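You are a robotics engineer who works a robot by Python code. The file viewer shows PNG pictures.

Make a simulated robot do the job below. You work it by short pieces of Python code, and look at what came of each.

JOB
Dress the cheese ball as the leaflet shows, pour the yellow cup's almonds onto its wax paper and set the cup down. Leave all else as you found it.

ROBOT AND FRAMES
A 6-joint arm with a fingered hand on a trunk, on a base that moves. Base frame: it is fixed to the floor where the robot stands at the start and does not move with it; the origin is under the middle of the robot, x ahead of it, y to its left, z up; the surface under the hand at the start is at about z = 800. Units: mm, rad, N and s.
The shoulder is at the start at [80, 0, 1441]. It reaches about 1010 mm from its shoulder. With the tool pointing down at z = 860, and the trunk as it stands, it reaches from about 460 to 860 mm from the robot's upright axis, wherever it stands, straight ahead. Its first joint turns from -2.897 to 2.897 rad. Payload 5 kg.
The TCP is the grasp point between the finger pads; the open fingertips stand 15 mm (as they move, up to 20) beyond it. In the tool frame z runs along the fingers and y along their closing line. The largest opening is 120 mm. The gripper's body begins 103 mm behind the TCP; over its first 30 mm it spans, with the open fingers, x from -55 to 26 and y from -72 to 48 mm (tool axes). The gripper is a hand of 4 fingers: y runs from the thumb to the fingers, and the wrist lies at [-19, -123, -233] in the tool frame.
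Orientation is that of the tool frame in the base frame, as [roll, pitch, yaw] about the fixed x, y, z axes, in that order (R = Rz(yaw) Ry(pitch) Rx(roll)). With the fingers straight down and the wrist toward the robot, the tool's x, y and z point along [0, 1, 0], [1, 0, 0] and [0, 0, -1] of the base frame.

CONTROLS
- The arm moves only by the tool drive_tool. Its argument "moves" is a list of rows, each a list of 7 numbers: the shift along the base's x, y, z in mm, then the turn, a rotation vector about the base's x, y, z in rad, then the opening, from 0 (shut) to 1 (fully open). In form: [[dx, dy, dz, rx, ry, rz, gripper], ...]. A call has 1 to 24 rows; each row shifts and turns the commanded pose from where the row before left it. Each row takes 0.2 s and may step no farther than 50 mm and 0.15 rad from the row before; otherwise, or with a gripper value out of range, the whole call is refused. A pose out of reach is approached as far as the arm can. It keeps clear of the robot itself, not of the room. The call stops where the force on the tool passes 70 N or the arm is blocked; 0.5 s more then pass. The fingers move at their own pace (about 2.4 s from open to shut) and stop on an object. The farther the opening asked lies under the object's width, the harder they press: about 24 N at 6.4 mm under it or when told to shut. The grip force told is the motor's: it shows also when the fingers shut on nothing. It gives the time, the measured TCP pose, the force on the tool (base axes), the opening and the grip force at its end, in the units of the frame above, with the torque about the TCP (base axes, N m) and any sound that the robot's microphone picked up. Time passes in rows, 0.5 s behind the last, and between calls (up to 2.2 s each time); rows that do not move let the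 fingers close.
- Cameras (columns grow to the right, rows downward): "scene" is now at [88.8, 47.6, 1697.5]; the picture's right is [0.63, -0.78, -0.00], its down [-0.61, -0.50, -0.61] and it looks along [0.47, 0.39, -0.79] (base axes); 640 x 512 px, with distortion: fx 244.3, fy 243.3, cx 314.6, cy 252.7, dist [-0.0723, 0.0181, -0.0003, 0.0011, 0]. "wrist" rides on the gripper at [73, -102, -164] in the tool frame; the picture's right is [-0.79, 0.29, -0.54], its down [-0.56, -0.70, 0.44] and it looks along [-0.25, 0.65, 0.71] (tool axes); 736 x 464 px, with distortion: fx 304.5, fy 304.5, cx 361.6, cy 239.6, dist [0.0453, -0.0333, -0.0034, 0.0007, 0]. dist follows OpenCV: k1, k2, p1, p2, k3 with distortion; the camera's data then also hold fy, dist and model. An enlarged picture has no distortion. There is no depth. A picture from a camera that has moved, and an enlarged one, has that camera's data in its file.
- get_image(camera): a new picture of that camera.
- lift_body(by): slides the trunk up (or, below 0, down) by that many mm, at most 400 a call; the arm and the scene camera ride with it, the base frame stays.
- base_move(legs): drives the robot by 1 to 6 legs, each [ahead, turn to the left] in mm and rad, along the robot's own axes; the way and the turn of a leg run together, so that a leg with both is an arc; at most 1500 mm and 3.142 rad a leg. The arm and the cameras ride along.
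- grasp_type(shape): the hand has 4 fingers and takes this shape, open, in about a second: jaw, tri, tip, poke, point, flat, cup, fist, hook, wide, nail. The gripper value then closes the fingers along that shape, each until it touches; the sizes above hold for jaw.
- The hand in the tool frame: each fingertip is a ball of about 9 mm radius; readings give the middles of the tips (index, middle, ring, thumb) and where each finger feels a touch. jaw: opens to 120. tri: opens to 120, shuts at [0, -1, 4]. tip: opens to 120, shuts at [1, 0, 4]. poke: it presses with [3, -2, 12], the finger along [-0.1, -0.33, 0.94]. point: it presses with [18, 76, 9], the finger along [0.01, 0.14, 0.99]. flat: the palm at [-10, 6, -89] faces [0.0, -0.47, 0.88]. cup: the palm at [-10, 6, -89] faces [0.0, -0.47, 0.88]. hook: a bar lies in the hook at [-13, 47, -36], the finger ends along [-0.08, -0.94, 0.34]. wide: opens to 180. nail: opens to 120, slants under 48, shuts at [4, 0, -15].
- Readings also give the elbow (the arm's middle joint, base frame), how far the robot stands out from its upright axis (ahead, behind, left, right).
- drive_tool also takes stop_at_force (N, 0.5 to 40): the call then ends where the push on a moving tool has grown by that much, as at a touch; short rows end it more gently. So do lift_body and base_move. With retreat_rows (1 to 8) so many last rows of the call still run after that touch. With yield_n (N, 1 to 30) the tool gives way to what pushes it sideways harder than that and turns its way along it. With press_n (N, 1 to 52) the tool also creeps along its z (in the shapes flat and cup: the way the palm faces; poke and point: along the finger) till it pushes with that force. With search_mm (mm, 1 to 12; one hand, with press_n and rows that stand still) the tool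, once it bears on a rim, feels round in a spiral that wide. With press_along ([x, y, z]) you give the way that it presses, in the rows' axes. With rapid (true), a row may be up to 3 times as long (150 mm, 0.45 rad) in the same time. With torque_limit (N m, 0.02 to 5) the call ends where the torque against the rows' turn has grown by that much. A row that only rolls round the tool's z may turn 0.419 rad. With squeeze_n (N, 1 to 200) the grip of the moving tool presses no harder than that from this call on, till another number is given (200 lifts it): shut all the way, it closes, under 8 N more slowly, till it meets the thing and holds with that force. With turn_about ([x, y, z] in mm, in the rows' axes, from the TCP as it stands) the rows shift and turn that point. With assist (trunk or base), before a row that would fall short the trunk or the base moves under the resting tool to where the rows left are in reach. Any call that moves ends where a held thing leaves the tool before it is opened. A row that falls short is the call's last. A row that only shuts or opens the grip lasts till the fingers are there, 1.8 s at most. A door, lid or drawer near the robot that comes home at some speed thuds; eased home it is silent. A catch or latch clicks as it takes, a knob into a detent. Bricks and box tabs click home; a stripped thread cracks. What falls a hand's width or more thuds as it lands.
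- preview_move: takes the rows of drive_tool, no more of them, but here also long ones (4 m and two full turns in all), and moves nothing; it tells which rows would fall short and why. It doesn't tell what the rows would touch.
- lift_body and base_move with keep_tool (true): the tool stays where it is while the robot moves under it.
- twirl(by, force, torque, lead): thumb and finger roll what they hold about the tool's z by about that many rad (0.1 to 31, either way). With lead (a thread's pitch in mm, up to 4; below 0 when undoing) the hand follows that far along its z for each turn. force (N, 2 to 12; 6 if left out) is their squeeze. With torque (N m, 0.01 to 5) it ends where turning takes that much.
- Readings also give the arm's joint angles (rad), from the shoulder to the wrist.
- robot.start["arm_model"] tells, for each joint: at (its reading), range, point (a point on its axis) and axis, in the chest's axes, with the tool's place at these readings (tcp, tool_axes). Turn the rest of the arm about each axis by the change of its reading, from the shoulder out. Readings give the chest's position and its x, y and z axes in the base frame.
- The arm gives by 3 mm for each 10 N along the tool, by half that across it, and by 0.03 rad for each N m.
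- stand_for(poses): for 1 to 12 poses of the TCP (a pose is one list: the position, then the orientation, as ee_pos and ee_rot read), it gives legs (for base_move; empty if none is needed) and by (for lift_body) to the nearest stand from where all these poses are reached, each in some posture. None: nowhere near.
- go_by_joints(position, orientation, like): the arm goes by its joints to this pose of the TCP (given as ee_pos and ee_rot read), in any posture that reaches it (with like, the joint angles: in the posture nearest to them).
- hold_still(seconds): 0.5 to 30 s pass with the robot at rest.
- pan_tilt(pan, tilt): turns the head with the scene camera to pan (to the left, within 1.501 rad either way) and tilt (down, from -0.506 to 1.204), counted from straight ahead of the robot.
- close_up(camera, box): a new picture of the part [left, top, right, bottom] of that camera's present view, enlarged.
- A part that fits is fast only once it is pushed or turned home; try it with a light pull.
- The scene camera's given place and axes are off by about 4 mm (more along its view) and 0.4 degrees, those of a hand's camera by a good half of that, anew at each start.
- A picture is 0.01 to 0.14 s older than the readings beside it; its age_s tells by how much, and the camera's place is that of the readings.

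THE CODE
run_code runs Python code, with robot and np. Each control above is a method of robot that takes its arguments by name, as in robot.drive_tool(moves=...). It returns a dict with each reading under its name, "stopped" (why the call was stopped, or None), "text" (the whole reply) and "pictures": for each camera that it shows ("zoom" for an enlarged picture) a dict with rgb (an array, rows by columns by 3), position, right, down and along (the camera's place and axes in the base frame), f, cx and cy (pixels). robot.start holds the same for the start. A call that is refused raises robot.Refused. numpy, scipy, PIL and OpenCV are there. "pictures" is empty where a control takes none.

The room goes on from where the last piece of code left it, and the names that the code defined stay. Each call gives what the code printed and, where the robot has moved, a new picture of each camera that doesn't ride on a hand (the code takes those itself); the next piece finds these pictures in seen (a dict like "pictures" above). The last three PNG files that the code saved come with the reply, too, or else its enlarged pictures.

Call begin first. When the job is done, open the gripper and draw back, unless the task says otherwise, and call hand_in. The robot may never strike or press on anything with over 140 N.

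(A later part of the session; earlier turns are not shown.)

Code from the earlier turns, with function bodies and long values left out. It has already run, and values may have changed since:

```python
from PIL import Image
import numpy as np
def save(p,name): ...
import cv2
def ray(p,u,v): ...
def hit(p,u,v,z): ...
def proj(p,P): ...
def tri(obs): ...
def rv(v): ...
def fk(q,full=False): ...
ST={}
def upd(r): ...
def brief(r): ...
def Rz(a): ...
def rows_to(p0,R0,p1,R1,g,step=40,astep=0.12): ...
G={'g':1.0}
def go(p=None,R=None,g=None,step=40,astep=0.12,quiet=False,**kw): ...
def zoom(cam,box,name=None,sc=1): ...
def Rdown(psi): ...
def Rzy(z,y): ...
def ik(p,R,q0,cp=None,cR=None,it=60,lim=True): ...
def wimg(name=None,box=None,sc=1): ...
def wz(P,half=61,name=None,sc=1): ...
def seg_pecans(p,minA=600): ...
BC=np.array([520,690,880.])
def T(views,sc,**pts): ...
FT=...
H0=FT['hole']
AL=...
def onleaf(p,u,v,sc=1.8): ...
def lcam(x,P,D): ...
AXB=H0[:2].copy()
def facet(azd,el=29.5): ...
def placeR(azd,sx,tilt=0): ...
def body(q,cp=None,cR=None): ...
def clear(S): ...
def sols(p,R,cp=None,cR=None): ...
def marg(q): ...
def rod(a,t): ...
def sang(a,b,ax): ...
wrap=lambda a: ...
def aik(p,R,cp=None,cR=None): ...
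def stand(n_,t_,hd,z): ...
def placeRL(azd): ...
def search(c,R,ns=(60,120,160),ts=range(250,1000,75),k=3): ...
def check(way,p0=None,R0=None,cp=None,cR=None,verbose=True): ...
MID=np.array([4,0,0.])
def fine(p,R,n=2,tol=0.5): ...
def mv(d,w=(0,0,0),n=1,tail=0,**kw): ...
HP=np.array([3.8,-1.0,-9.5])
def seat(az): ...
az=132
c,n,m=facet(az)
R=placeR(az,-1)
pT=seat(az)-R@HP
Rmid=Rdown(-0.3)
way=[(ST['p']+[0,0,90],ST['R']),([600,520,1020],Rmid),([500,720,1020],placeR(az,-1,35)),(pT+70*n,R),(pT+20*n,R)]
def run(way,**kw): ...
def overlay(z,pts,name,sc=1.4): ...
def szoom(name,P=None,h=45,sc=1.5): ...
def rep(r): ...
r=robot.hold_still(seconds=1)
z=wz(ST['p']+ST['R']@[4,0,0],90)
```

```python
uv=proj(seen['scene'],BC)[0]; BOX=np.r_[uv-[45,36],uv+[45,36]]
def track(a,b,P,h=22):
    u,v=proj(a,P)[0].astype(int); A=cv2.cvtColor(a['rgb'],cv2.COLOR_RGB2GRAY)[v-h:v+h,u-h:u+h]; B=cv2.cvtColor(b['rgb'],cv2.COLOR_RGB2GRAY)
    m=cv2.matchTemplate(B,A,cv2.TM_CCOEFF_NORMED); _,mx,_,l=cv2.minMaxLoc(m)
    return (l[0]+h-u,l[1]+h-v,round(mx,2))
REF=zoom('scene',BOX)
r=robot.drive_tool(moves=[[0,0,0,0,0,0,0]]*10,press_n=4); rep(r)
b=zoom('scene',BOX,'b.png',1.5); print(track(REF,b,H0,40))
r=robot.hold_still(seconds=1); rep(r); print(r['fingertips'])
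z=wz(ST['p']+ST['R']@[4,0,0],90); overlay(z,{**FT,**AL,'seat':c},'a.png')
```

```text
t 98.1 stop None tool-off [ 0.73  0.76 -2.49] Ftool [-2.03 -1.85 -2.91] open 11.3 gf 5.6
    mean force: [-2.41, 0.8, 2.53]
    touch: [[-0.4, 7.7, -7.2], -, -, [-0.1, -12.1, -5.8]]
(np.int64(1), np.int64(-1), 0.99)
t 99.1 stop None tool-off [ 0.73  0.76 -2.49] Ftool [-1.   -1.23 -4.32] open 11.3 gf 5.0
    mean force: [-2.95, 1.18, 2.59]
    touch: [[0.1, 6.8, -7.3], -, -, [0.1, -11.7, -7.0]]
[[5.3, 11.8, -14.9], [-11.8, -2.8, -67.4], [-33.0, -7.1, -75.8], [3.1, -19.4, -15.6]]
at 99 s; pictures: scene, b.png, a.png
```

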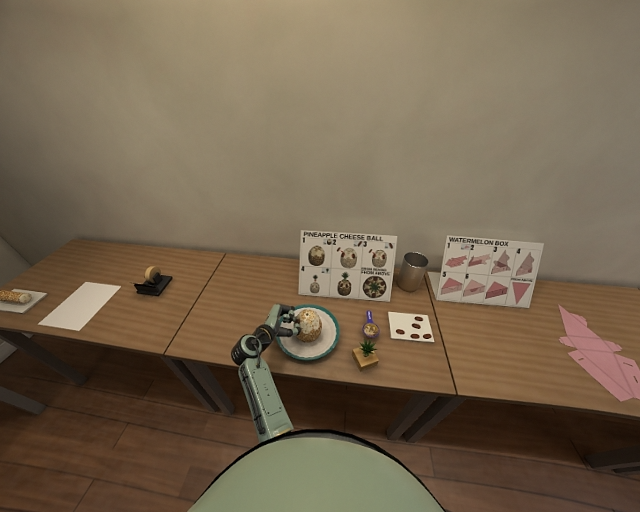

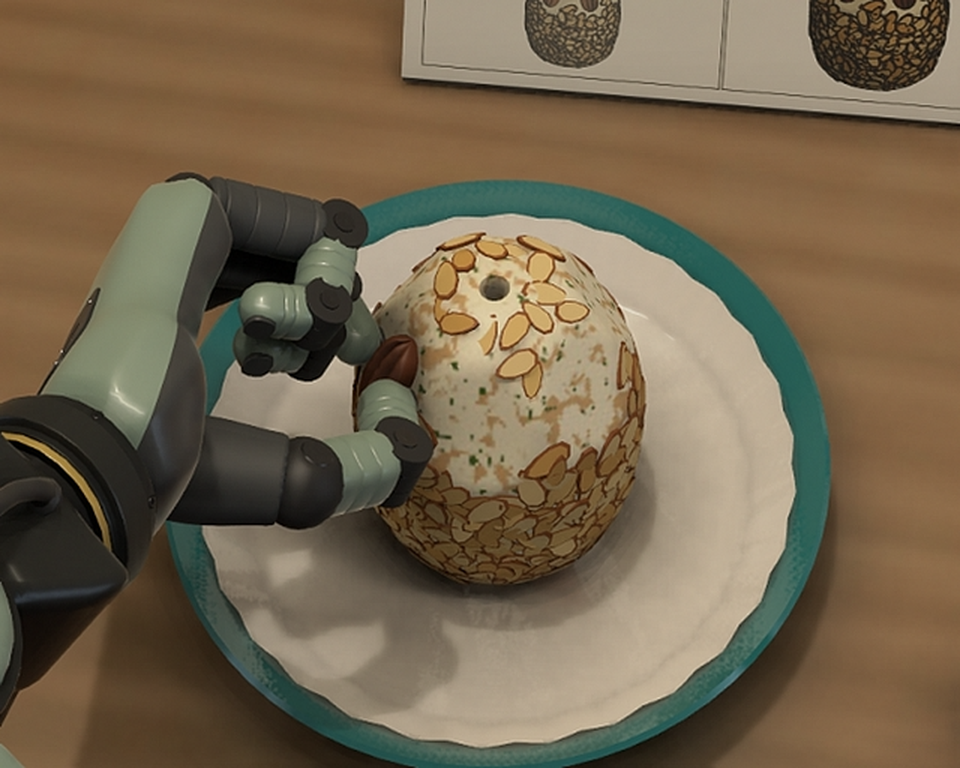

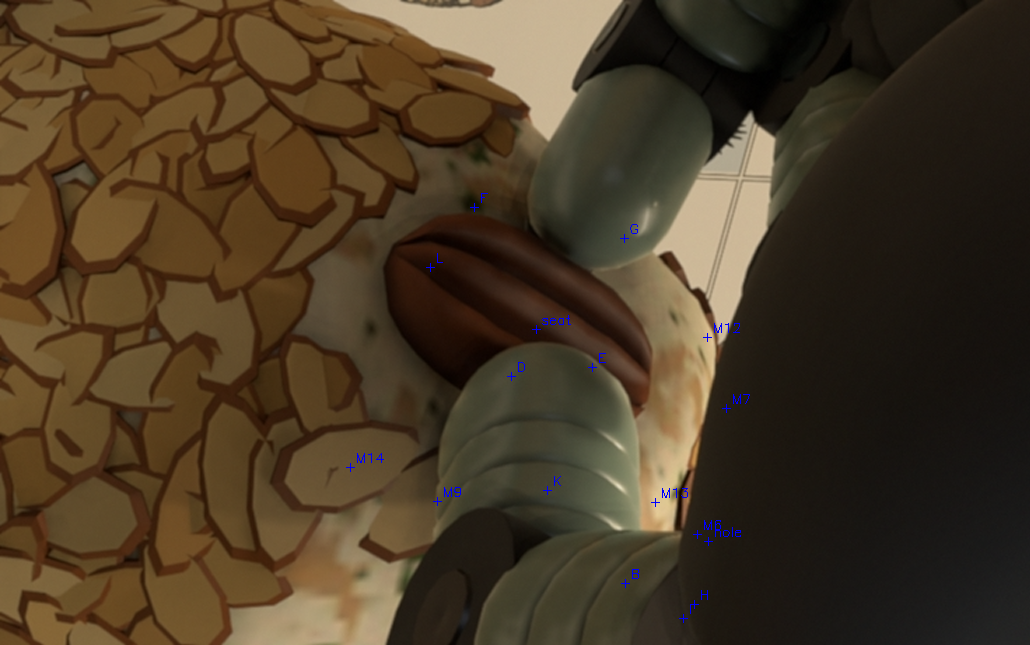

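```python
import re
def meanF(r):
    m=re.search(r'mean force: \[(.*?)\]',r['text']); return np.array([float(x) for x in m.group(1).split(',')]) if m else np.array(r['ft_force'])
for k in range(5):
    r=mv(n*1.0,tail=4); F=R.T@meanF(r); print(k,R.T@(ST['p']-pT),F,r['opening'],[l for l in r['text'].split('\n') if 'sound' in l or 'touch' in l],r['stopped'])
    if F[2]>0.9: break
z=wz(ST['p']+ST['R']@[4,0,0],90); overlay(z,{**FT,**AL,'seat':c},'a.png'); b=zoom('scene',BOX,'b.png',1.5)
```

```text
0 [ 0.9   0.48 -2.37] [-0.95  0.09 -2.97] 11.2 ['touch: [[-0.2, 7.5, -7.1], -, -, [-0.1, -12.0, -6.9]]'] None
1 [ 0.9   0.48 -2.37] [-1.35  0.39 -2.87] 11.2 ['touch: [[-0.6, 6.3, -7.3], -, -, [0.4, -12.1, -7.0]]'] None
2 [ 1.33 -2.89 -3.15] [-0.88  1.6  -0.76] 11.4 ['touch: [[-0.7, 7.0, -6.7], -, -, [-0.9, -12.2, -7.1]]'] None
3 [ 1.05 -1.09 -4.07] [-0.05 -0.01  0.26] 11.3 ['touch: [[-0.4, 6.9, -6.7], -, -, [-0.5, -11.4, -6.4]]'] None
4 [ 0.76 -0.12 -4.77] [-0.18  0.23 -0.15] 11.3 ['touch: [[0.6, 7.1, -7.1], -, -, [-1.5, -12.1, -7.0]]'] None
at 105 s; pictures: scene, a.png, b.png
```

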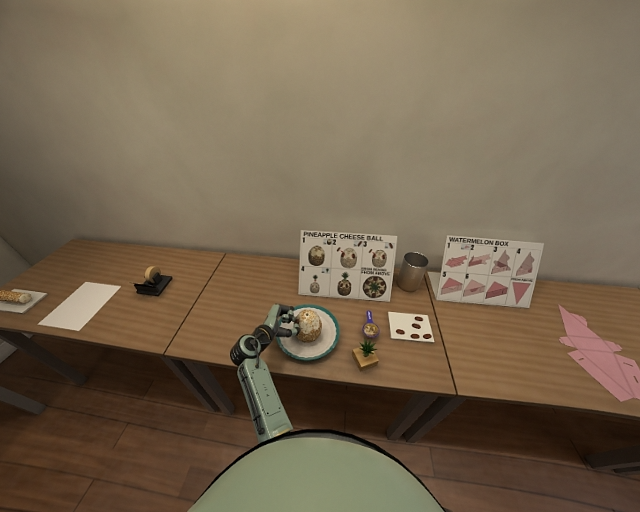

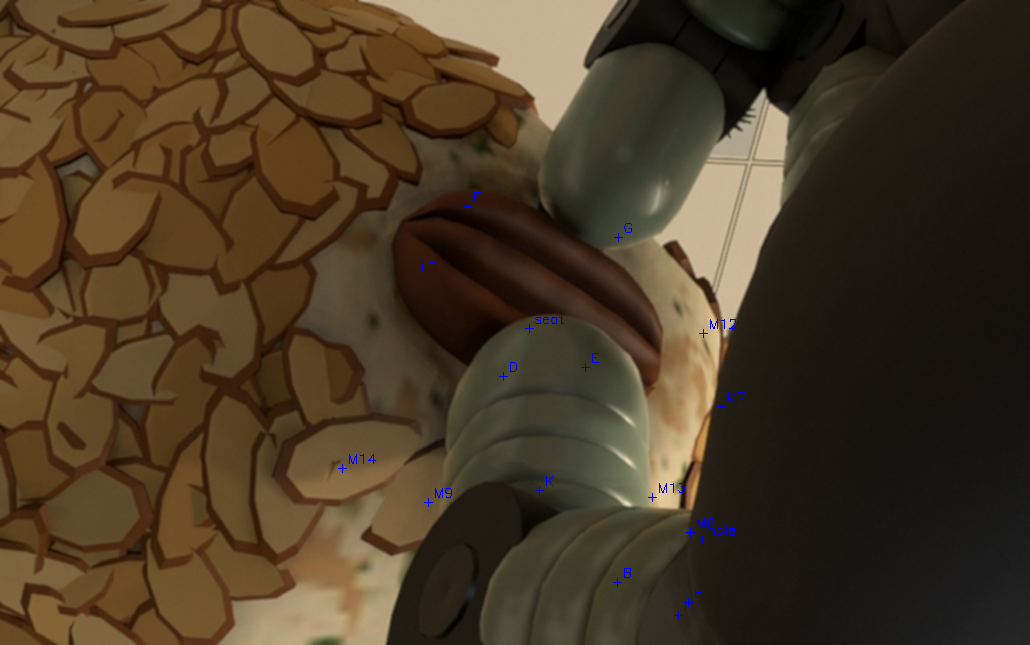

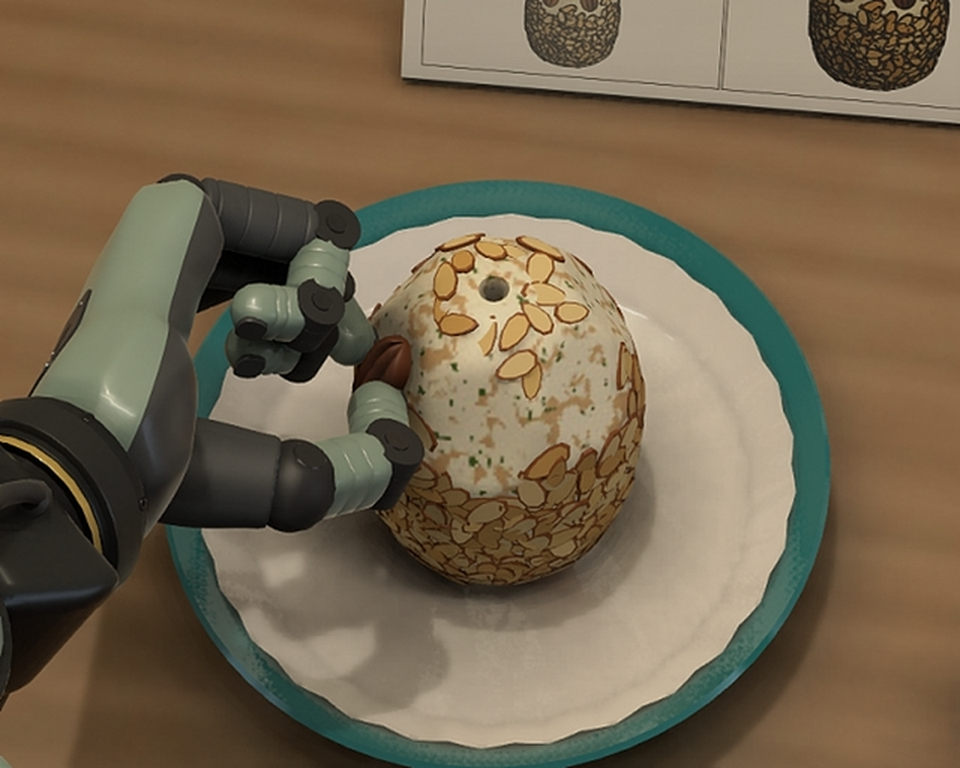

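```python
for f in (5.5,7,8.5):
    r=robot.drive_tool(moves=[[0,0,0,0,0,0,0]]*9,press_n=f); rep(r)
    b=zoom('scene',BOX,'b.png',1.5); tr=track(REF,b,H0,40); print(f,tr,track(REF,b,[AXB[0]+15,AXB[1]-110,818],30))
    if max(abs(tr[0]),abs(tr[1]))>4: break
z=wz(ST['p']+ST['R']@[4,0,0],90); overlay(z,{**FT,**AL,'seat':c},'a.png')
```

```text
t 106.6 stop None tool-off [-0.2  -0.02 -1.66] Ftool [-2.77 -0.77 -6.08] open 12.0 gf 4.5
    mean force: [-2.11, 1.65, 2.65]
    touch: [[-0.7, 7.3, -7.3], -, -, [-0.7, -12.3, -6.5]]
5.5 (np.int64(3), np.int64(-2), 0.94) (np.int64(0), np.int64(1), 1.0)
t 108.6 stop None tool-off [ 0.18 -0.95 -0.09] Ftool [-1.61  0.13 -5.88] open 12.2 gf 5.4
    mean force: [-3.28, 2.7, 4.46]
    touch: [[0.0, 6.8, -7.6], -, -, [0.1, -12.2, -8.2]]
7 (np.int64(5), np.int64(-2), 0.93) (np.int64(1), np.int64(-1), 1.0)
at 109 s; pictures: scene, b.png, a.png
```

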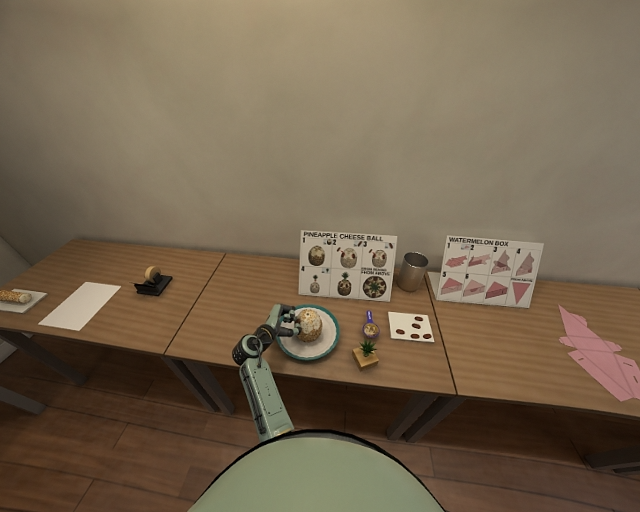

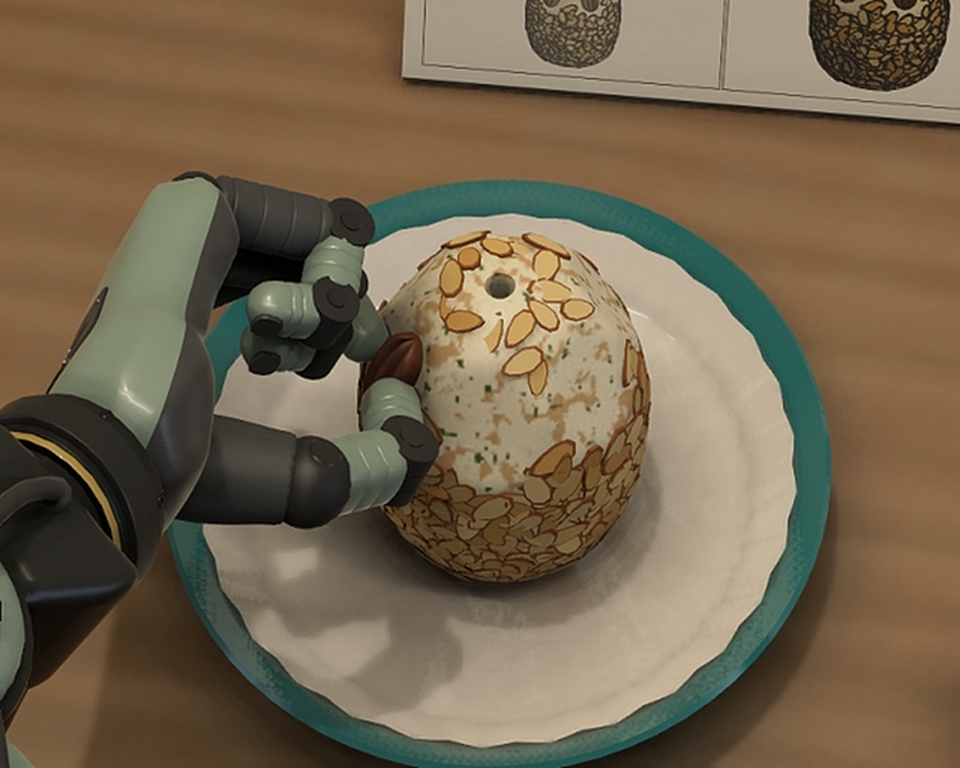

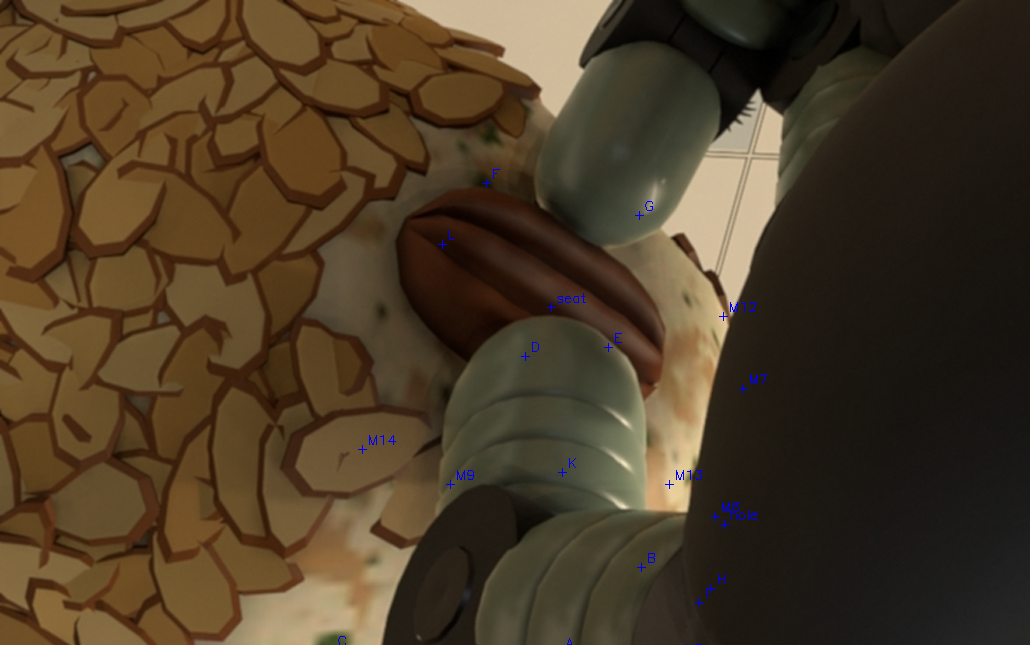

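```python
for k in range(8):
    r=mv(n*1.0,tail=4); F=R.T@meanF(r); b=zoom('scene',BOX,'b.png',1.5); print(k,R.T@(ST['p']-pT),F,r['opening'],[l for l in r['text'].split('\n') if 'sound' in l or 'touch' in l],r['stopped'],track(REF,b,H0,40))
    if F[2]>0.8: break
z=wz(ST['p']+ST['R']@[4,0,0],90); overlay(z,{**FT,**AL,'seat':c},'a.png')
```

```text
0 [ 0.08 -0.73  0.08] [-1.89 -0.2  -4.83] 12.1 ['touch: [[-0.1, 7.4, -8.0], -, -, [0.0, -12.0, -8.2]]'] None (np.int64(5), np.int64(-3), 0.92)
1 [ 0.51 -0.82 -0.07] [-2.36  0.35 -3.62] 11.5 ['touch: [[1.3, 7.2, -8.0], -, -, [-0.8, -12.1, -7.4]]'] None (np.int64(4), np.int64(-2), 0.91)
2 [ 0.43 -0.82 -0.12] [-1.55  0.24 -2.56] 11.4 ['touch: [[1.0, 7.3, -7.9], -, -, [-0.1, -12.0, -8.3]]'] None (np.int64(5), np.int64(-2), 0.93)
3 [ 0.6  -0.91 -0.43] [ 0.1  -0.22 -0.94] 11.0 ['touch: [[0.8, 7.3, -7.1], -, -, [-0.1, -11.9, -8.1]]'] None (np.int64(4), np.int64(-2), 0.97)
4 [ 0.64 -0.84 -0.49] [-0.17  0.24 -0.67] 10.9 ['touch: [[0.7, 7.3, -6.3], -, -, [0.3, -12.2, -7.0]]'] None (np.int64(4), np.int64(-2), 0.98)
5 [ 0.62 -0.89 -1.47] [ 0.03  0.01 -0.15] 11.0 ['touch: [[0.3, 6.9, -6.3], -, -, [-0.4, -11.8, -6.8]]'] None (np.int64(4), np.int64(-2), 0.98)
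6 [ 0.72 -0.31 -2.67] [ 0.21  0.09 -0.02] 11.1 ['touch: [[0.3, 6.0, -6.7], -, -, [-0.9, -11.6, -6.1]]'] None (np.int64(4), np.int64(-2), 0.98)
7 [ 1.81 -1.38 -3.78] [ 0.11 -0.07  0.21] 11.1 ['touch: [[-0.5, 6.1, -7.2], -, -, [-1.1, -12.5, -6.1]]'] None (np.int64(4), np.int64(-2), 0.98)
at 118 s; pictures: scene, b.png, a.png
```

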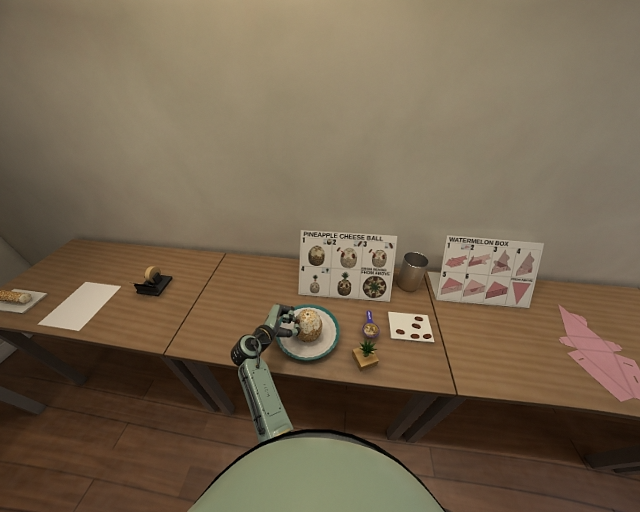

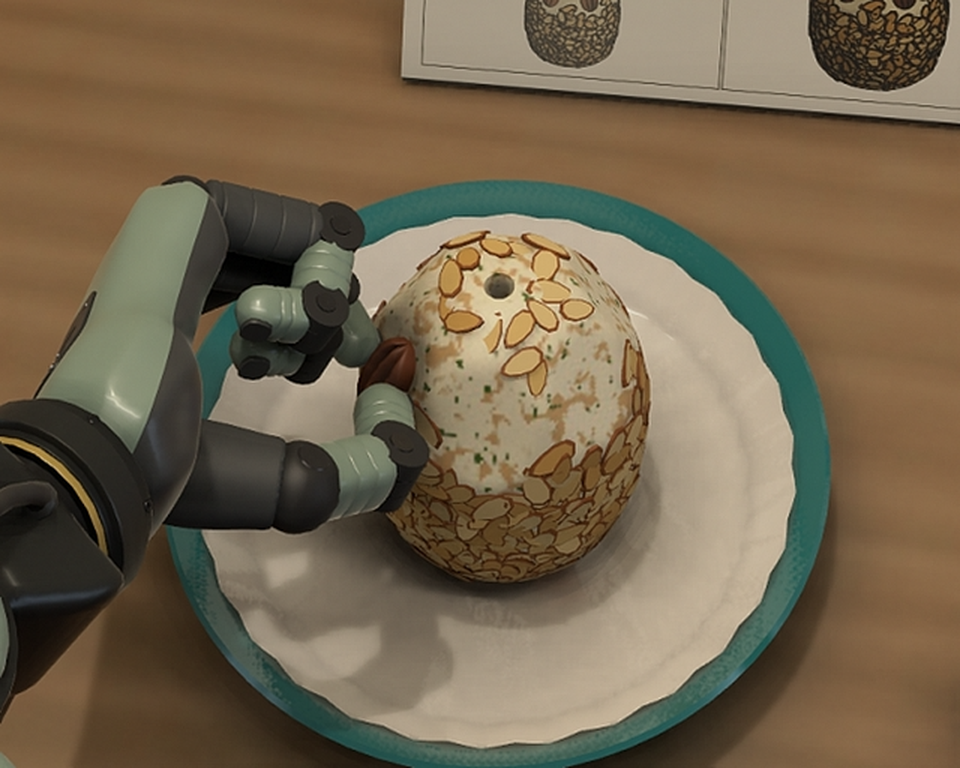

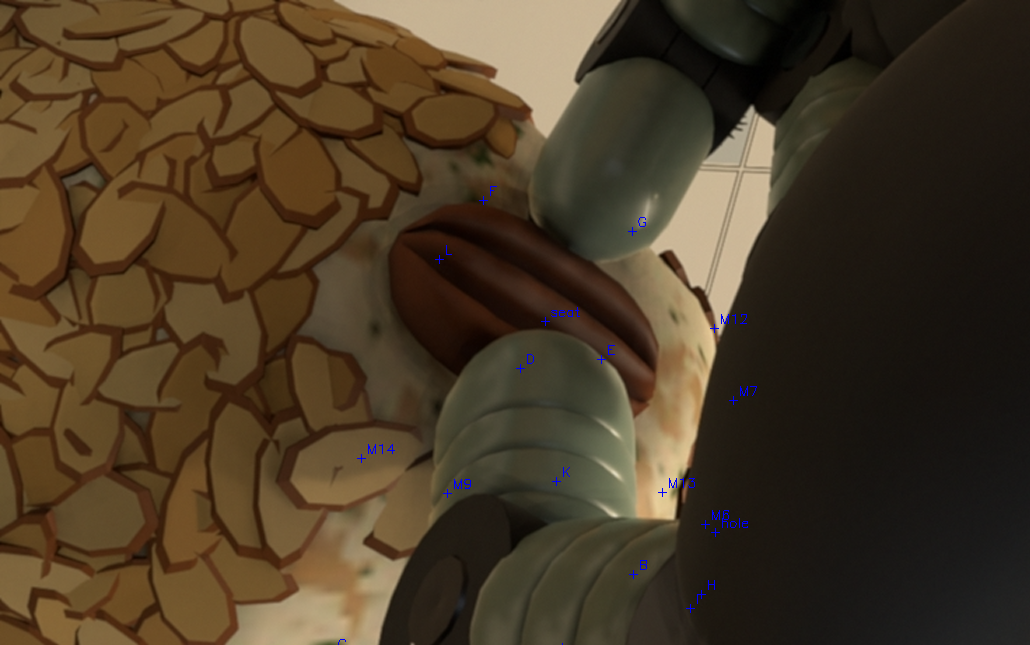

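```python
r=robot.drive_tool(moves=[[0,0,0,0,0,0,0]]*20,press_n=4.5); rep(r)
z=wz(ST['p']+ST['R']@[4,0,-6],61,'a.png',1.4)
r=mv(n*1.5,tail=4); print(R.T@meanF(r))
for k in range(22):
    r=mv(n*0.22,tail=6); F=R.T@meanF(r); print(k,R.T@(ST['p']-pT),F,r['opening'],[l for l in r['text'].split('\n') if 'sound' in l or 'touch' in l],r['stopped'])
    if F[2]>0.55: break
z=wz(ST['p']+ST['R']@[4,0,-6],61,'b.png',1.4); b=zoom('scene',BOX); print(track(REF,b,H0,40))
```

```text
t 121.8 stop None tool-off [1.45 0.32 0.71] Ftool [-0.49 -0.78 -3.4 ] open 11.4 gf 5.4
    mean force: [-2.34, 2.14, 1.82]
    touch: [[0.1, 6.7, -8.0], -, -, [-1.3, -12.1, -7.3]]
[-0.96  0.56 -3.13]
0 [ 1.35 -0.1   0.68] [ 0.43  0.68 -2.13] 11.4 ['touch: [[0.2, 7.8, -8.0], -, -, [-1.2, -11.7, -6.9]]'] None
1 [ 1.32 -0.03  0.74] [ 0.63  0.66 -1.97] 11.4 ['touch: [[-0.4, 7.5, -7.9], -, -, [-1.3, -11.0, -7.3]]'] None
2 [ 1.32 -0.03  0.74] [ 0.47  0.5  -2.18] 11.4 ['touch: [[0.8, 6.7, -7.7], -, -, [-1.0, -11.8, -7.2]]'] None
3 [ 1.44 -0.1   0.73] [-1.17  0.72 -2.97] 10.8 ['touch: [[0.0, 6.5, -8.2], -, -, [-1.5, -11.8, -7.1]]'] None
4 [ 2.68  0.26 -0.05] [-0.28 -0.31 -1.75] 10.3 ['touch: [[1.1, 6.9, -7.3], -, -, [-0.8, -12.5, -7.1]]'] None
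5 [ 2.72  0.32 -0.11] [ 0.22 -0.22 -0.25] 10.2 ['touch: [[0.9, 6.8, -7.2], -, -, [-1.3, -12.2, -6.5]]'] None
6 [2.61 0.12 0.08] [ 0.74  0.63 -1.36] 10.2 ['touch: [[1.2, 7.2, -6.7], -, -, [-0.7, -11.2, -7.2]]'] None
7 [ 2.66 -0.86 -1.22] [ 0.16 -0.24 -0.39] 10.1 ['touch: [[0.8, 7.1, -7.4], -, -, [-1.3, -11.5, -6.9]]'] None
8 [ 2.66 -0.86 -1.22] [-0.16 -0.08  0.01] 10.1 ['touch: [[0.8, 6.8, -6.6], -, -, [-0.9, -11.9, -6.8]]'] None
9 [ 0.34 -0.34 -1.99] [-0.2   0.04 -0.26] 10.1 ['touch: [[0.6, 6.5, -7.0], -, -, [-1.7, -12.7, -6.9]]'] None
10 [ 0.34 -0.34 -1.99] [ 0.06 -0.05  0.26] 10.1 ['touch: [[0.9, 6.5, -7.6], -, -, [-0.4, -12.4, -7.0]]'] None
11 [ 3.66 -0.28 -0.36] [-0.07 -0.31 -0.26] 10.1 ['touch: [[1.1, 7.2, -7.2], -, -, [-1.1, -12.2, -7.0]]'] None
12 [ 2.13 -0.4  -0.89] [-0.17 -0.02  0.08] 10.1 ['touch: [[1.7, 7.2, -7.2], -, -, [-0.2, -12.1, -6.4]]'] None
13 [ 2.12 -0.54 -0.89] [-0.    0.05  0.23] 10.1 ['touch: [[1.0, 6.6, -7.6], -, -, [-0.1, -11.8, -7.2]]'] None
14 [ 1.65 -0.6  -2.29] [-0.07  0.02  0.03] 10.1 ['touch: [[0.3, 6.6, -7.4], -, -, [-1.5, -12.1, -7.1]]'] None
15 [ 1.65 -0.6  -2.29] [-0.07 -0.07  0.22] 10.1 ['touch: [[0.9, 7.0, -7.3], -, -, [-1.5, -11.6, -7.5]]'] None
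16 [ 0.87 -0.46 -2.74] [ 0.03 -0.02 -0.06] 10.1 ['touch: [[1.3, 6.7, -6.3], -, -, [-1.2, -12.1, -7.1]]'] None
17 [ 0.87 -0.46 -2.74] [ 0.22 -0.05  0.01] 10.1 ['touch: [[0.8, 6.9, -6.2], -, -, [-0.4, -12.1, -6.7]]'] None
18 [ 0.87 -0.46 -2.74] [-0.29  0.17 -0.05] 10.1 ['touch: [[0.5, 6.9, -6.8], -, -, [-1.4, -12.6, -6.4]]'] None
19 [ 1.36 -1.22 -2.17] [0.28 0.33 0.31] 10.1 ['touch: [[1.1, 7.2, -6.7], -, -, [-1.0, -12.2, -7.1]]'] None
20 [ 1.36 -1.22 -2.17] [ 0.07 -0.19  0.17] 10.1 ['touch: [[1.0, 6.9, -7.2], -, -, [-1.5, -11.3, -7.3]]'] None
21 [ 2.57 -0.75 -2.09] [-0.2   0.06  0.02] 10.1 ['touch: [[0.8, 6.9, -7.6], -, -, [-1.5, -12.4, -6.7]]'] None
(np.int64(6), np.int64(-2), 0.95)
at 156 s; pictures: scene, a.png, b.png
```

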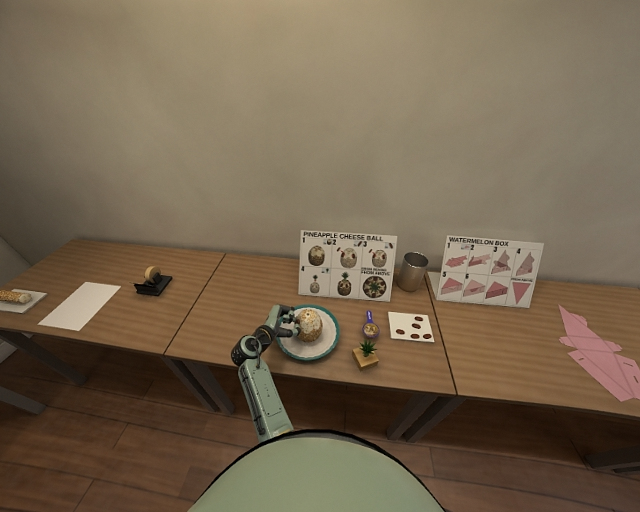

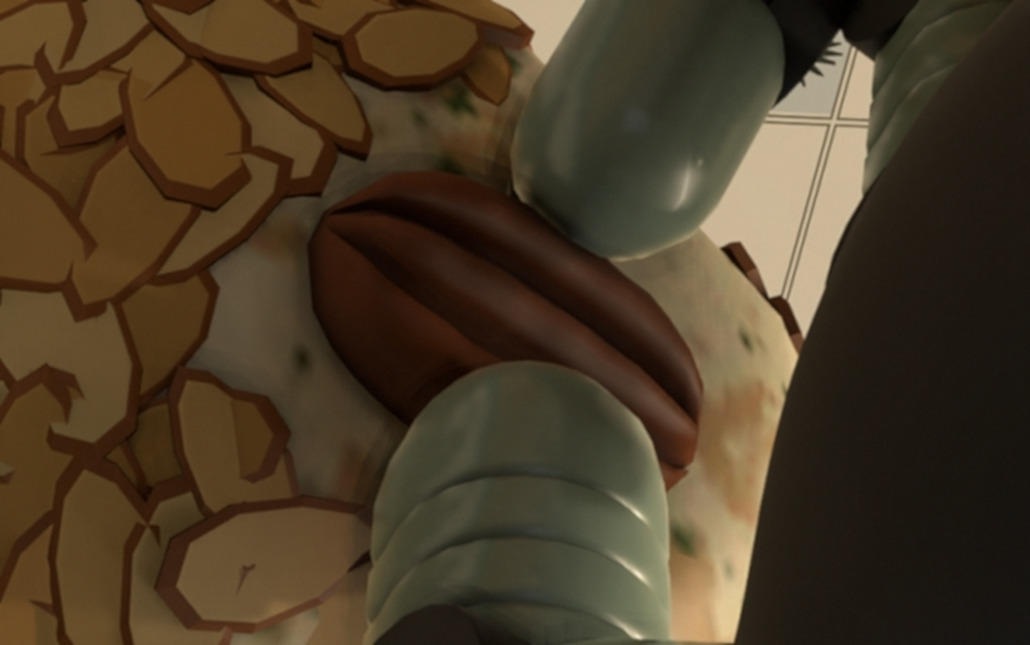

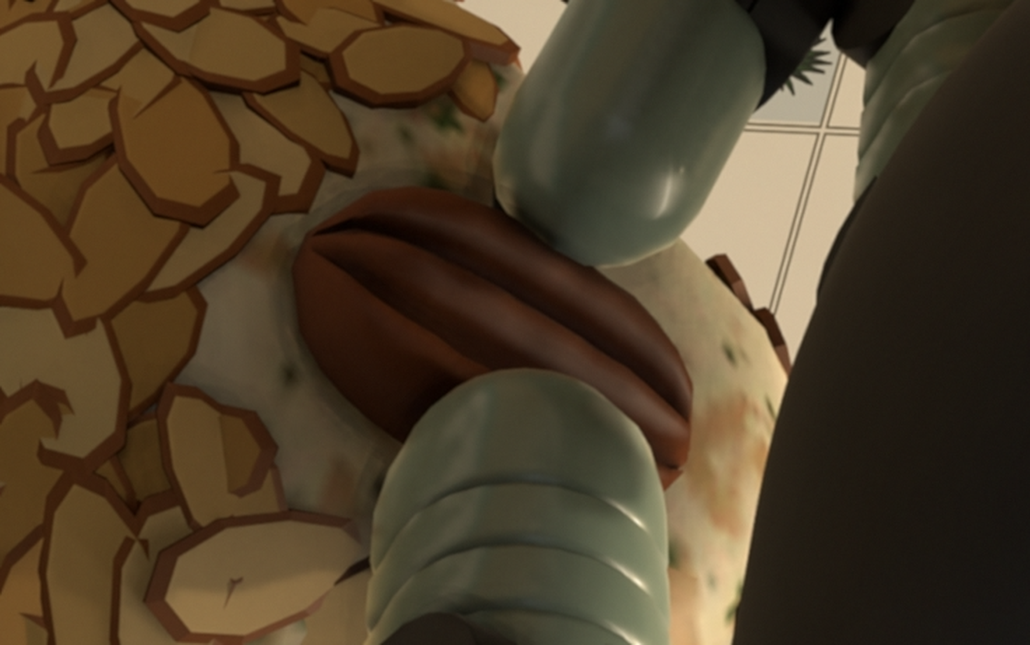

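```python
cam=np.array(seen['scene']['position']); pI=np.array([500,760,1080.]); los=pI-cam; los/=np.linalg.norm(los)
zz=np.cross(los,[0,0,1]); zz/=np.linalg.norm(zz); RI=np.stack([los,np.cross(zz,los),zz],1)
way=[(pT+60*n,R),(pI,RI)]
if check(way):
    run(way,step=25,astep=0.1); brief(ST['r'])
    szoom('a.png',ST['p']+ST['R']@[4,0,-10],h=16,sc=1.5)
    z=wz(ST['p']+ST['R']@[4,0,-6],61,'b.png',1.4)
```

```text
seg [461.88 745.92 935.86] marg 0.76 jump 0.01 {'leaf': 222, 'ball': 20, 'crown': 195, 'tin': 556, 'table': 100} [-0.7   0.13  0.    1.72 -1.01 -1.24 -0.15]
  seg [ 500.  760. 1080.] marg 0.49 jump 0.07 {'leaf': 265, 'ball': 72, 'crown': 246, 'tin': 608, 'table': 119} [-0.73  0.42  0.    1.14 -1.99 -1.52  0.67]
t 159.5 stop None pos [499.8, 762.5, 1079.9] rot [1.573, 0.827, 0.536] F [0.2, -0.7, 0.5] open 9.9 gf 5.0 q [-0.737, 0.419, 0.0, 1.14, -1.991, -1.518, 0.674]
    touch: [[-0.3, 7.9, -7.9], -, -, [-1.7, -12.5, -5.2]]
    joints allow a turn about the tool's z of: [0.524, -2.269]
at 159 s; pictures: scene, a.png, b.png
```

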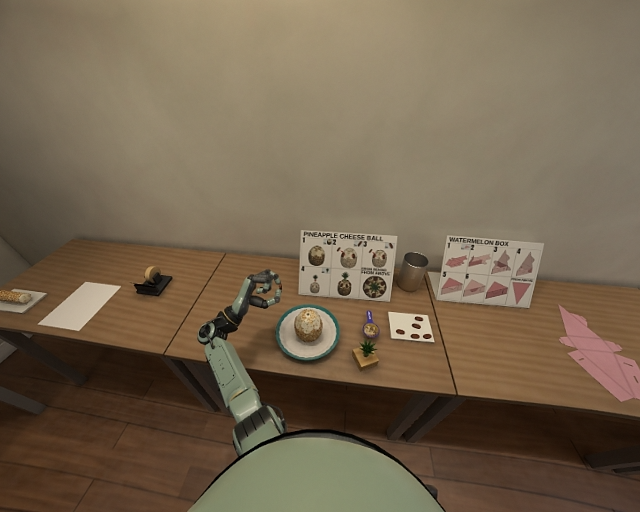

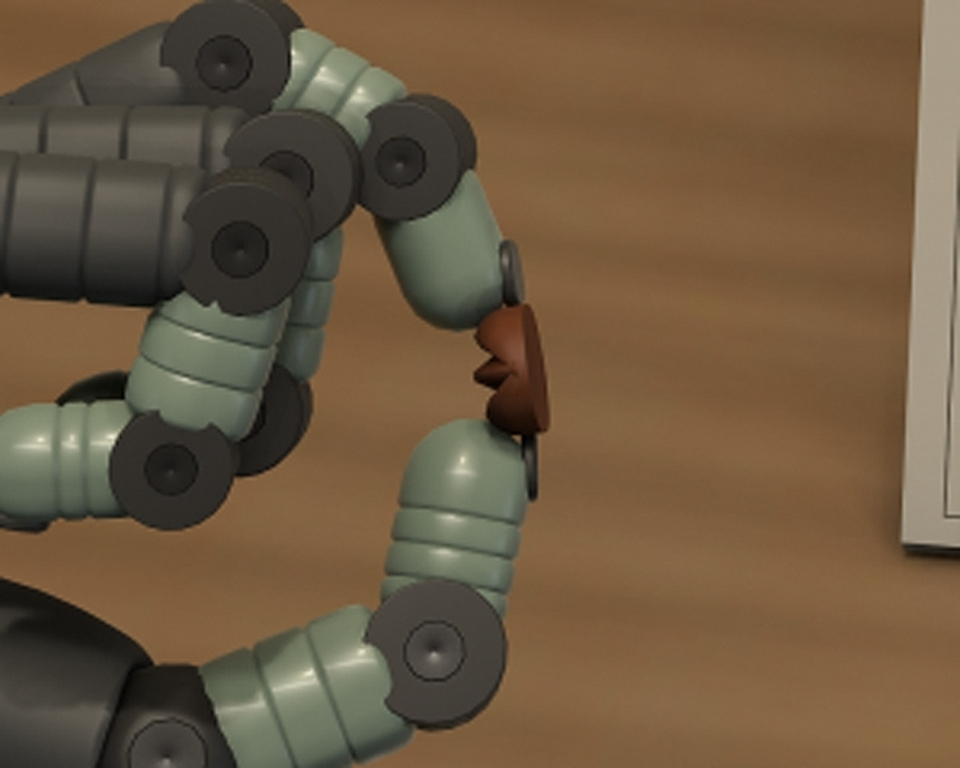

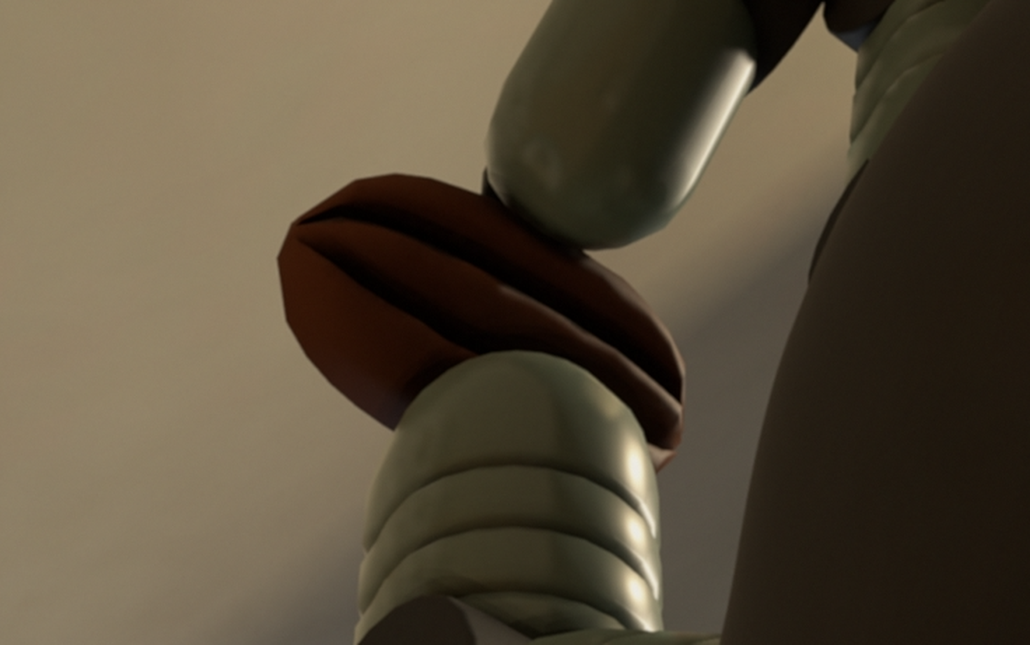

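```python
R=Rdown(np.radians(-80)); pd=np.array([708,342,0])-R@MID; pd[2]=815
way=[([520,700,1060],Rdown(-0.3)),([620,480,1020],Rdown(-0.8)),(pd+[0,0,90],R),(pd,R)]
if check(way):
    run(way,step=25,astep=0.1); brief(ST['r'])
    r=robot.drive_tool(moves=[[0,0,0,0,0,0,0]]*10,press_n=1.5); brief(r)
    z=wz(ST['p']+ST['R']@[4,0,-6],90,'b.png',1.4)
```

```text
seg [ 520.  700. 1060.] marg 0.11 jump 0.12 {'leaf': 268, 'ball': 127, 'crown': 263, 'tin': 489, 'table': 127} [-0.32  0.48  0.    1.92 -0.5  -1.9   0.57]
  seg [ 620.  480. 1020.] marg 0.11 jump 0.03 {'leaf': 221, 'ball': 131, 'crown': 157, 'tin': 291, 'table': 236} [ 0.07  0.54  0.    1.66 -0.53 -1.77  0.75]
  seg [704.06 341.31 905.  ] marg 0.23 jump 0.12 {'leaf': 123, 'ball': 180, 'crown': 135, 'tin': 166, 'table': 121} [ 0.24  0.86  0.    0.71 -0.64 -1.46  1.43]
  seg [704.06 341.31 815.  ] marg -9 jump 0.09 {'leaf': 97, 'ball': 199, 'crown': 144, 'tin': 158, 'table': 67} [ 0.24  0.97  0.    0.32 -0.68 -1.24  1.6 ]
at 159 s; pictures: none, as the robot has not moved
```

```python
run(way[:2],step=25,astep=0.1); brief(robot.lift_body(by=-60)); print(ST['cp'])
if check(way[2:]):
    run(way[2:],step=20,astep=0.1); brief(ST['r'])
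    r=robot.drive_tool(moves=[[0,0,0,0,0,0,0]]*10,press_n=1.5); brief(r)
    z=wz(ST['p']+ST['R']@[4,0,-6],90,'b.png',1.4)
```

```text
t 166.9 stop None pos [624.5, 478.7, 959.0] rot [-3.137, 0.002, 0.772] F [-0.1, 0.3, -0.3] open 9.9 gf 5.1 q [0.07, 0.548, 0.0, 1.649, -0.529, -1.772, 0.749]
    touch: [[0.7, 7.2, -6.4], -, -, [-2.1, -12.3, -5.7]]
[ -87.9  442.1 1352.1]
  seg [704.06 341.31 905.  ] marg 0.24 jump 0.08 {'leaf': 123, 'ball': 146, 'crown': 108, 'tin': 166, 'table': 121} [ 0.24  0.85  0.    0.9  -0.63 -1.61  1.32]
  seg [704.06 341.31 815.  ] marg 0.4 jump 0.04 {'leaf': 79, 'ball': 180, 'crown': 120, 'tin': 158, 'table': 31} [ 0.24  0.89  0.    0.56 -0.65 -1.37  1.5 ]
t 170.5 stop None pos [704.4, 342.5, 815.9] rot [3.138, -0.003, 0.171] F [-0.1, -0.7, 0.4] open 9.9 gf 5.5 q [0.241, 0.883, 0.0, 0.581, -0.653, -1.379, 1.501]
    touch: [[-1.2, 6.5, -5.8], -, -, [-2.0, -11.6, -5.8]]
    joints allow a turn about the tool's z of: [0.0, -2.269]
t 172.7 stop None pos [702.5, 343.9, 809.4] rot [3.138, -0.003, 0.171] F [0.2, -0.1, 0.6] open 9.9 gf 4.7 q [0.241, 0.89, 0.0, 0.548, -0.654, -1.358, 1.518]
    mean force: [0.05, -0.06, -0.15]
    touch: [[-0.1, 6.4, -5.0], -, -, [-1.7, -12.1, -5.7]]
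    joints allow a turn about the tool's z of: [0.0, -2.094]
at 173 s; pictures: scene, b.png
```

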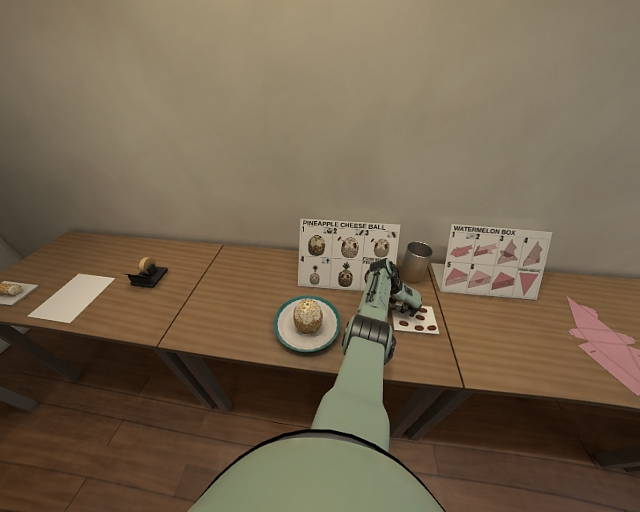

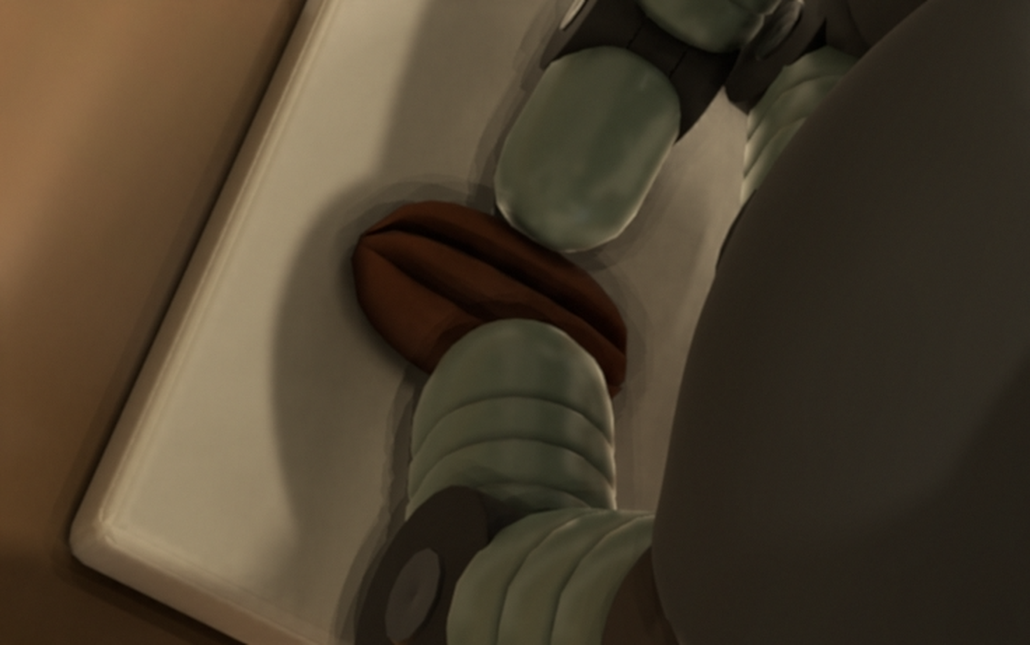

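```python
for f in (2,4):
    r=robot.drive_tool(moves=[[0,0,0,0,0,0,0]]*10,press_n=f); brief(r)
G['g']=0.22
r=robot.drive_tool(moves=[[0,0,0.5,0,0,0,0.22]]*3); brief(r)
r=mv([0,0,60],n=5); brief(r)
R=Rdown(np.radians(10)); go([690,335,880],R)
z=wz([708,342,814],100,'b.png',1.4); B2=[z]
for d in seg_pecans(z): 
    P=np.array([hit(z,u,v,813.8) for u,v in d['c']])[:,:2].astype('float32'); print(hit(z,*d['uv'],813.8),cv2.fitEllipse(P))
```

```text
t 174.9 stop None pos [703.0, 343.3, 806.9] rot [3.137, -0.005, 0.172] F [0.5, 0.3, 2.5] open 11.0 gf 5.1 q [0.241, 0.894, 0.0, 0.532, -0.656, -1.349, 1.524]
    mean force: [-0.22, -0.07, 1.48]
    touch: [[0.7, 7.6, -6.6], -, -, [-0.6, -12.1, -6.7]]
    joints allow a turn about the tool's z of: [0.0, -2.094]
t 177.1 stop None pos [704.3, 342.0, 806.6] rot [3.14, -0.006, 0.171] F [1.4, 0.3, 3.1] open 11.1 gf 4.9 q [0.241, 0.897, 0.0, 0.525, -0.656, -1.344, 1.527]
    mean force: [0.31, 0.09, 3.22]
    touch: [[-0.2, 6.0, -8.0], -, -, [0.1, -13.3, -6.1]]
    joints allow a turn about the tool's z of: [0.0, -2.094]
t 179.0 stop None pos [702.7, 343.8, 805.3] rot [3.137, -0.003, 0.17] F [0.6, -0.3, 0.7] open 26.9 gf 0.0 q [0.241, 0.894, 0.0, 0.527, -0.658, -1.346, 1.527]
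    joints allow a turn about the tool's z of: [0.0, -2.094]
t 180.4 stop None pos [703.1, 343.6, 866.9] rot [3.137, -0.005, 0.17] F [-0.9, -0.5, -0.2] open 26.5 gf 0.1 q [0.241, 0.841, 0.0, 0.812, -0.639, -1.529, 1.388]
    joints allow a turn about the tool's z of: [0.175, -2.269]
t 183.7 stop None pos [691.1, 335.8, 880.3] rot [-3.137, 0.01, 1.753] F [0.0, -0.5, -0.3] open 26.5 gf 0.1 q [0.517, 0.63, 0.0, 1.25, 0.271, -1.295, -0.457]
    joints allow a turn about the tool's z of: [1.92, -0.873]
[647.79 344.36 813.8 ] ((647.8534545898438, 344.3988952636719), (4.594302177429199, 20.667268753051758), 34.35713577270508)
[728.75 279.7  813.8 ] ((728.9893798828125, 279.75152587890625), (7.2160797119140625, 14.491296768188477), 97.87471771240234)
[707.28 345.77 813.8 ] ((708.1619262695312, 345.7911682128906), (20.504846572875977, 36.53080749511719), 97.32211303710938)
at 184 s; pictures: scene, b.png
```

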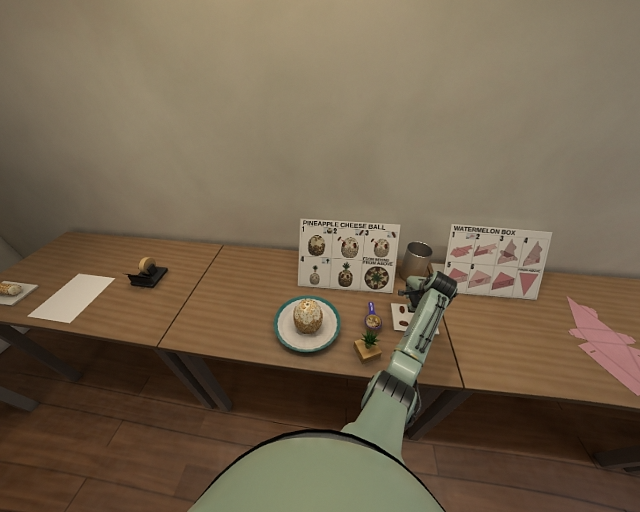

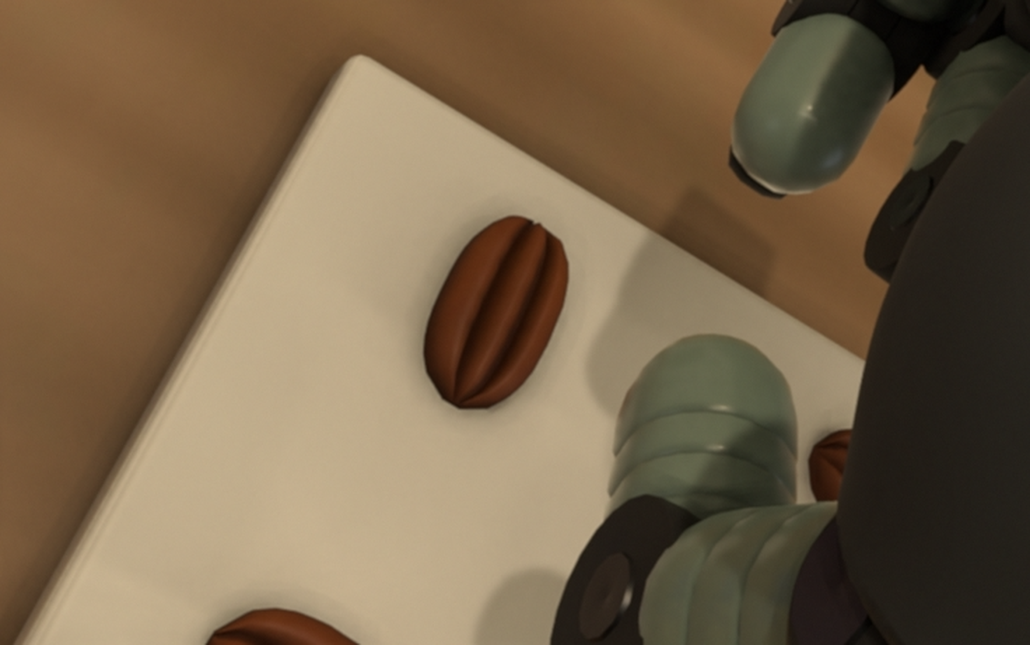

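```python
def touches(r): return [l for l in r['text'].split('\n') if 'sound' in l or 'touch' in l]
def pick(P,psi,w,lift=1.5,sq=6,name='a.png'):
    R=Rdown(psi); p=np.r_[P[:2],0]-R@np.array([3.6,-0.8,0]); p[2]=826
    go(p+[0,0,25],R,g=w/120,quiet=True); go(p,R,quiet=True)
    d=p-ST['p']; d[:2]*=0.6; d[2]=811-ST['p'][2]
    r=mv(d,n=3,stop_at_force=4); print('pre',ST['p']-p,r['stopped'],r['opening'],touches(r))
    r=upd(robot.drive_tool(moves=[[0,0,0,0,0,0,G['g']]]*12,press_n=2.5)); print('down',ST['p'],meanF(r),touches(r),r['fingertips'])
    return p
def shut(lift,sq):
    if lift>0:
        r=mv([0,0,lift+0.7]); print('raised',ST['p'],r['ft_force'])
        G['g']=0; r=upd(robot.drive_tool(moves=[[0,0,0,0,0,0,0]]*5,squeeze_n=sq))
    else:
        G['g']=0; r=upd(robot.drive_tool(moves=[[0,0,0,0,0,0,0]]*5,squeeze_n=sq,press_n=2.5))
    print('shut',ST['p'],meanF(r),r['opening'],r['grip_force'],touches(r),r['fingertips'])
pick(np.array([707.5,345.3]),np.radians(8.5),44)
z=wz(ST['p']+ST['R']@[4,0,-6],75,'a.png',1.3)
```

```text
pre [ -0.72  -0.06 -16.6 ] None 43.8 []
down [709.6 342.2 807.9] [ 0.23 -0.09  1.46] ['touch: [-, -, -, [0.0, -61.8, -13.3]]'] [[3.5, 30.5, -15.4], [-11.5, -4.2, -56.9], [-32.9, -7.4, -66.3], [1.6, -31.9, -16.9]]
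at 189 s; pictures: scene, a.png
```

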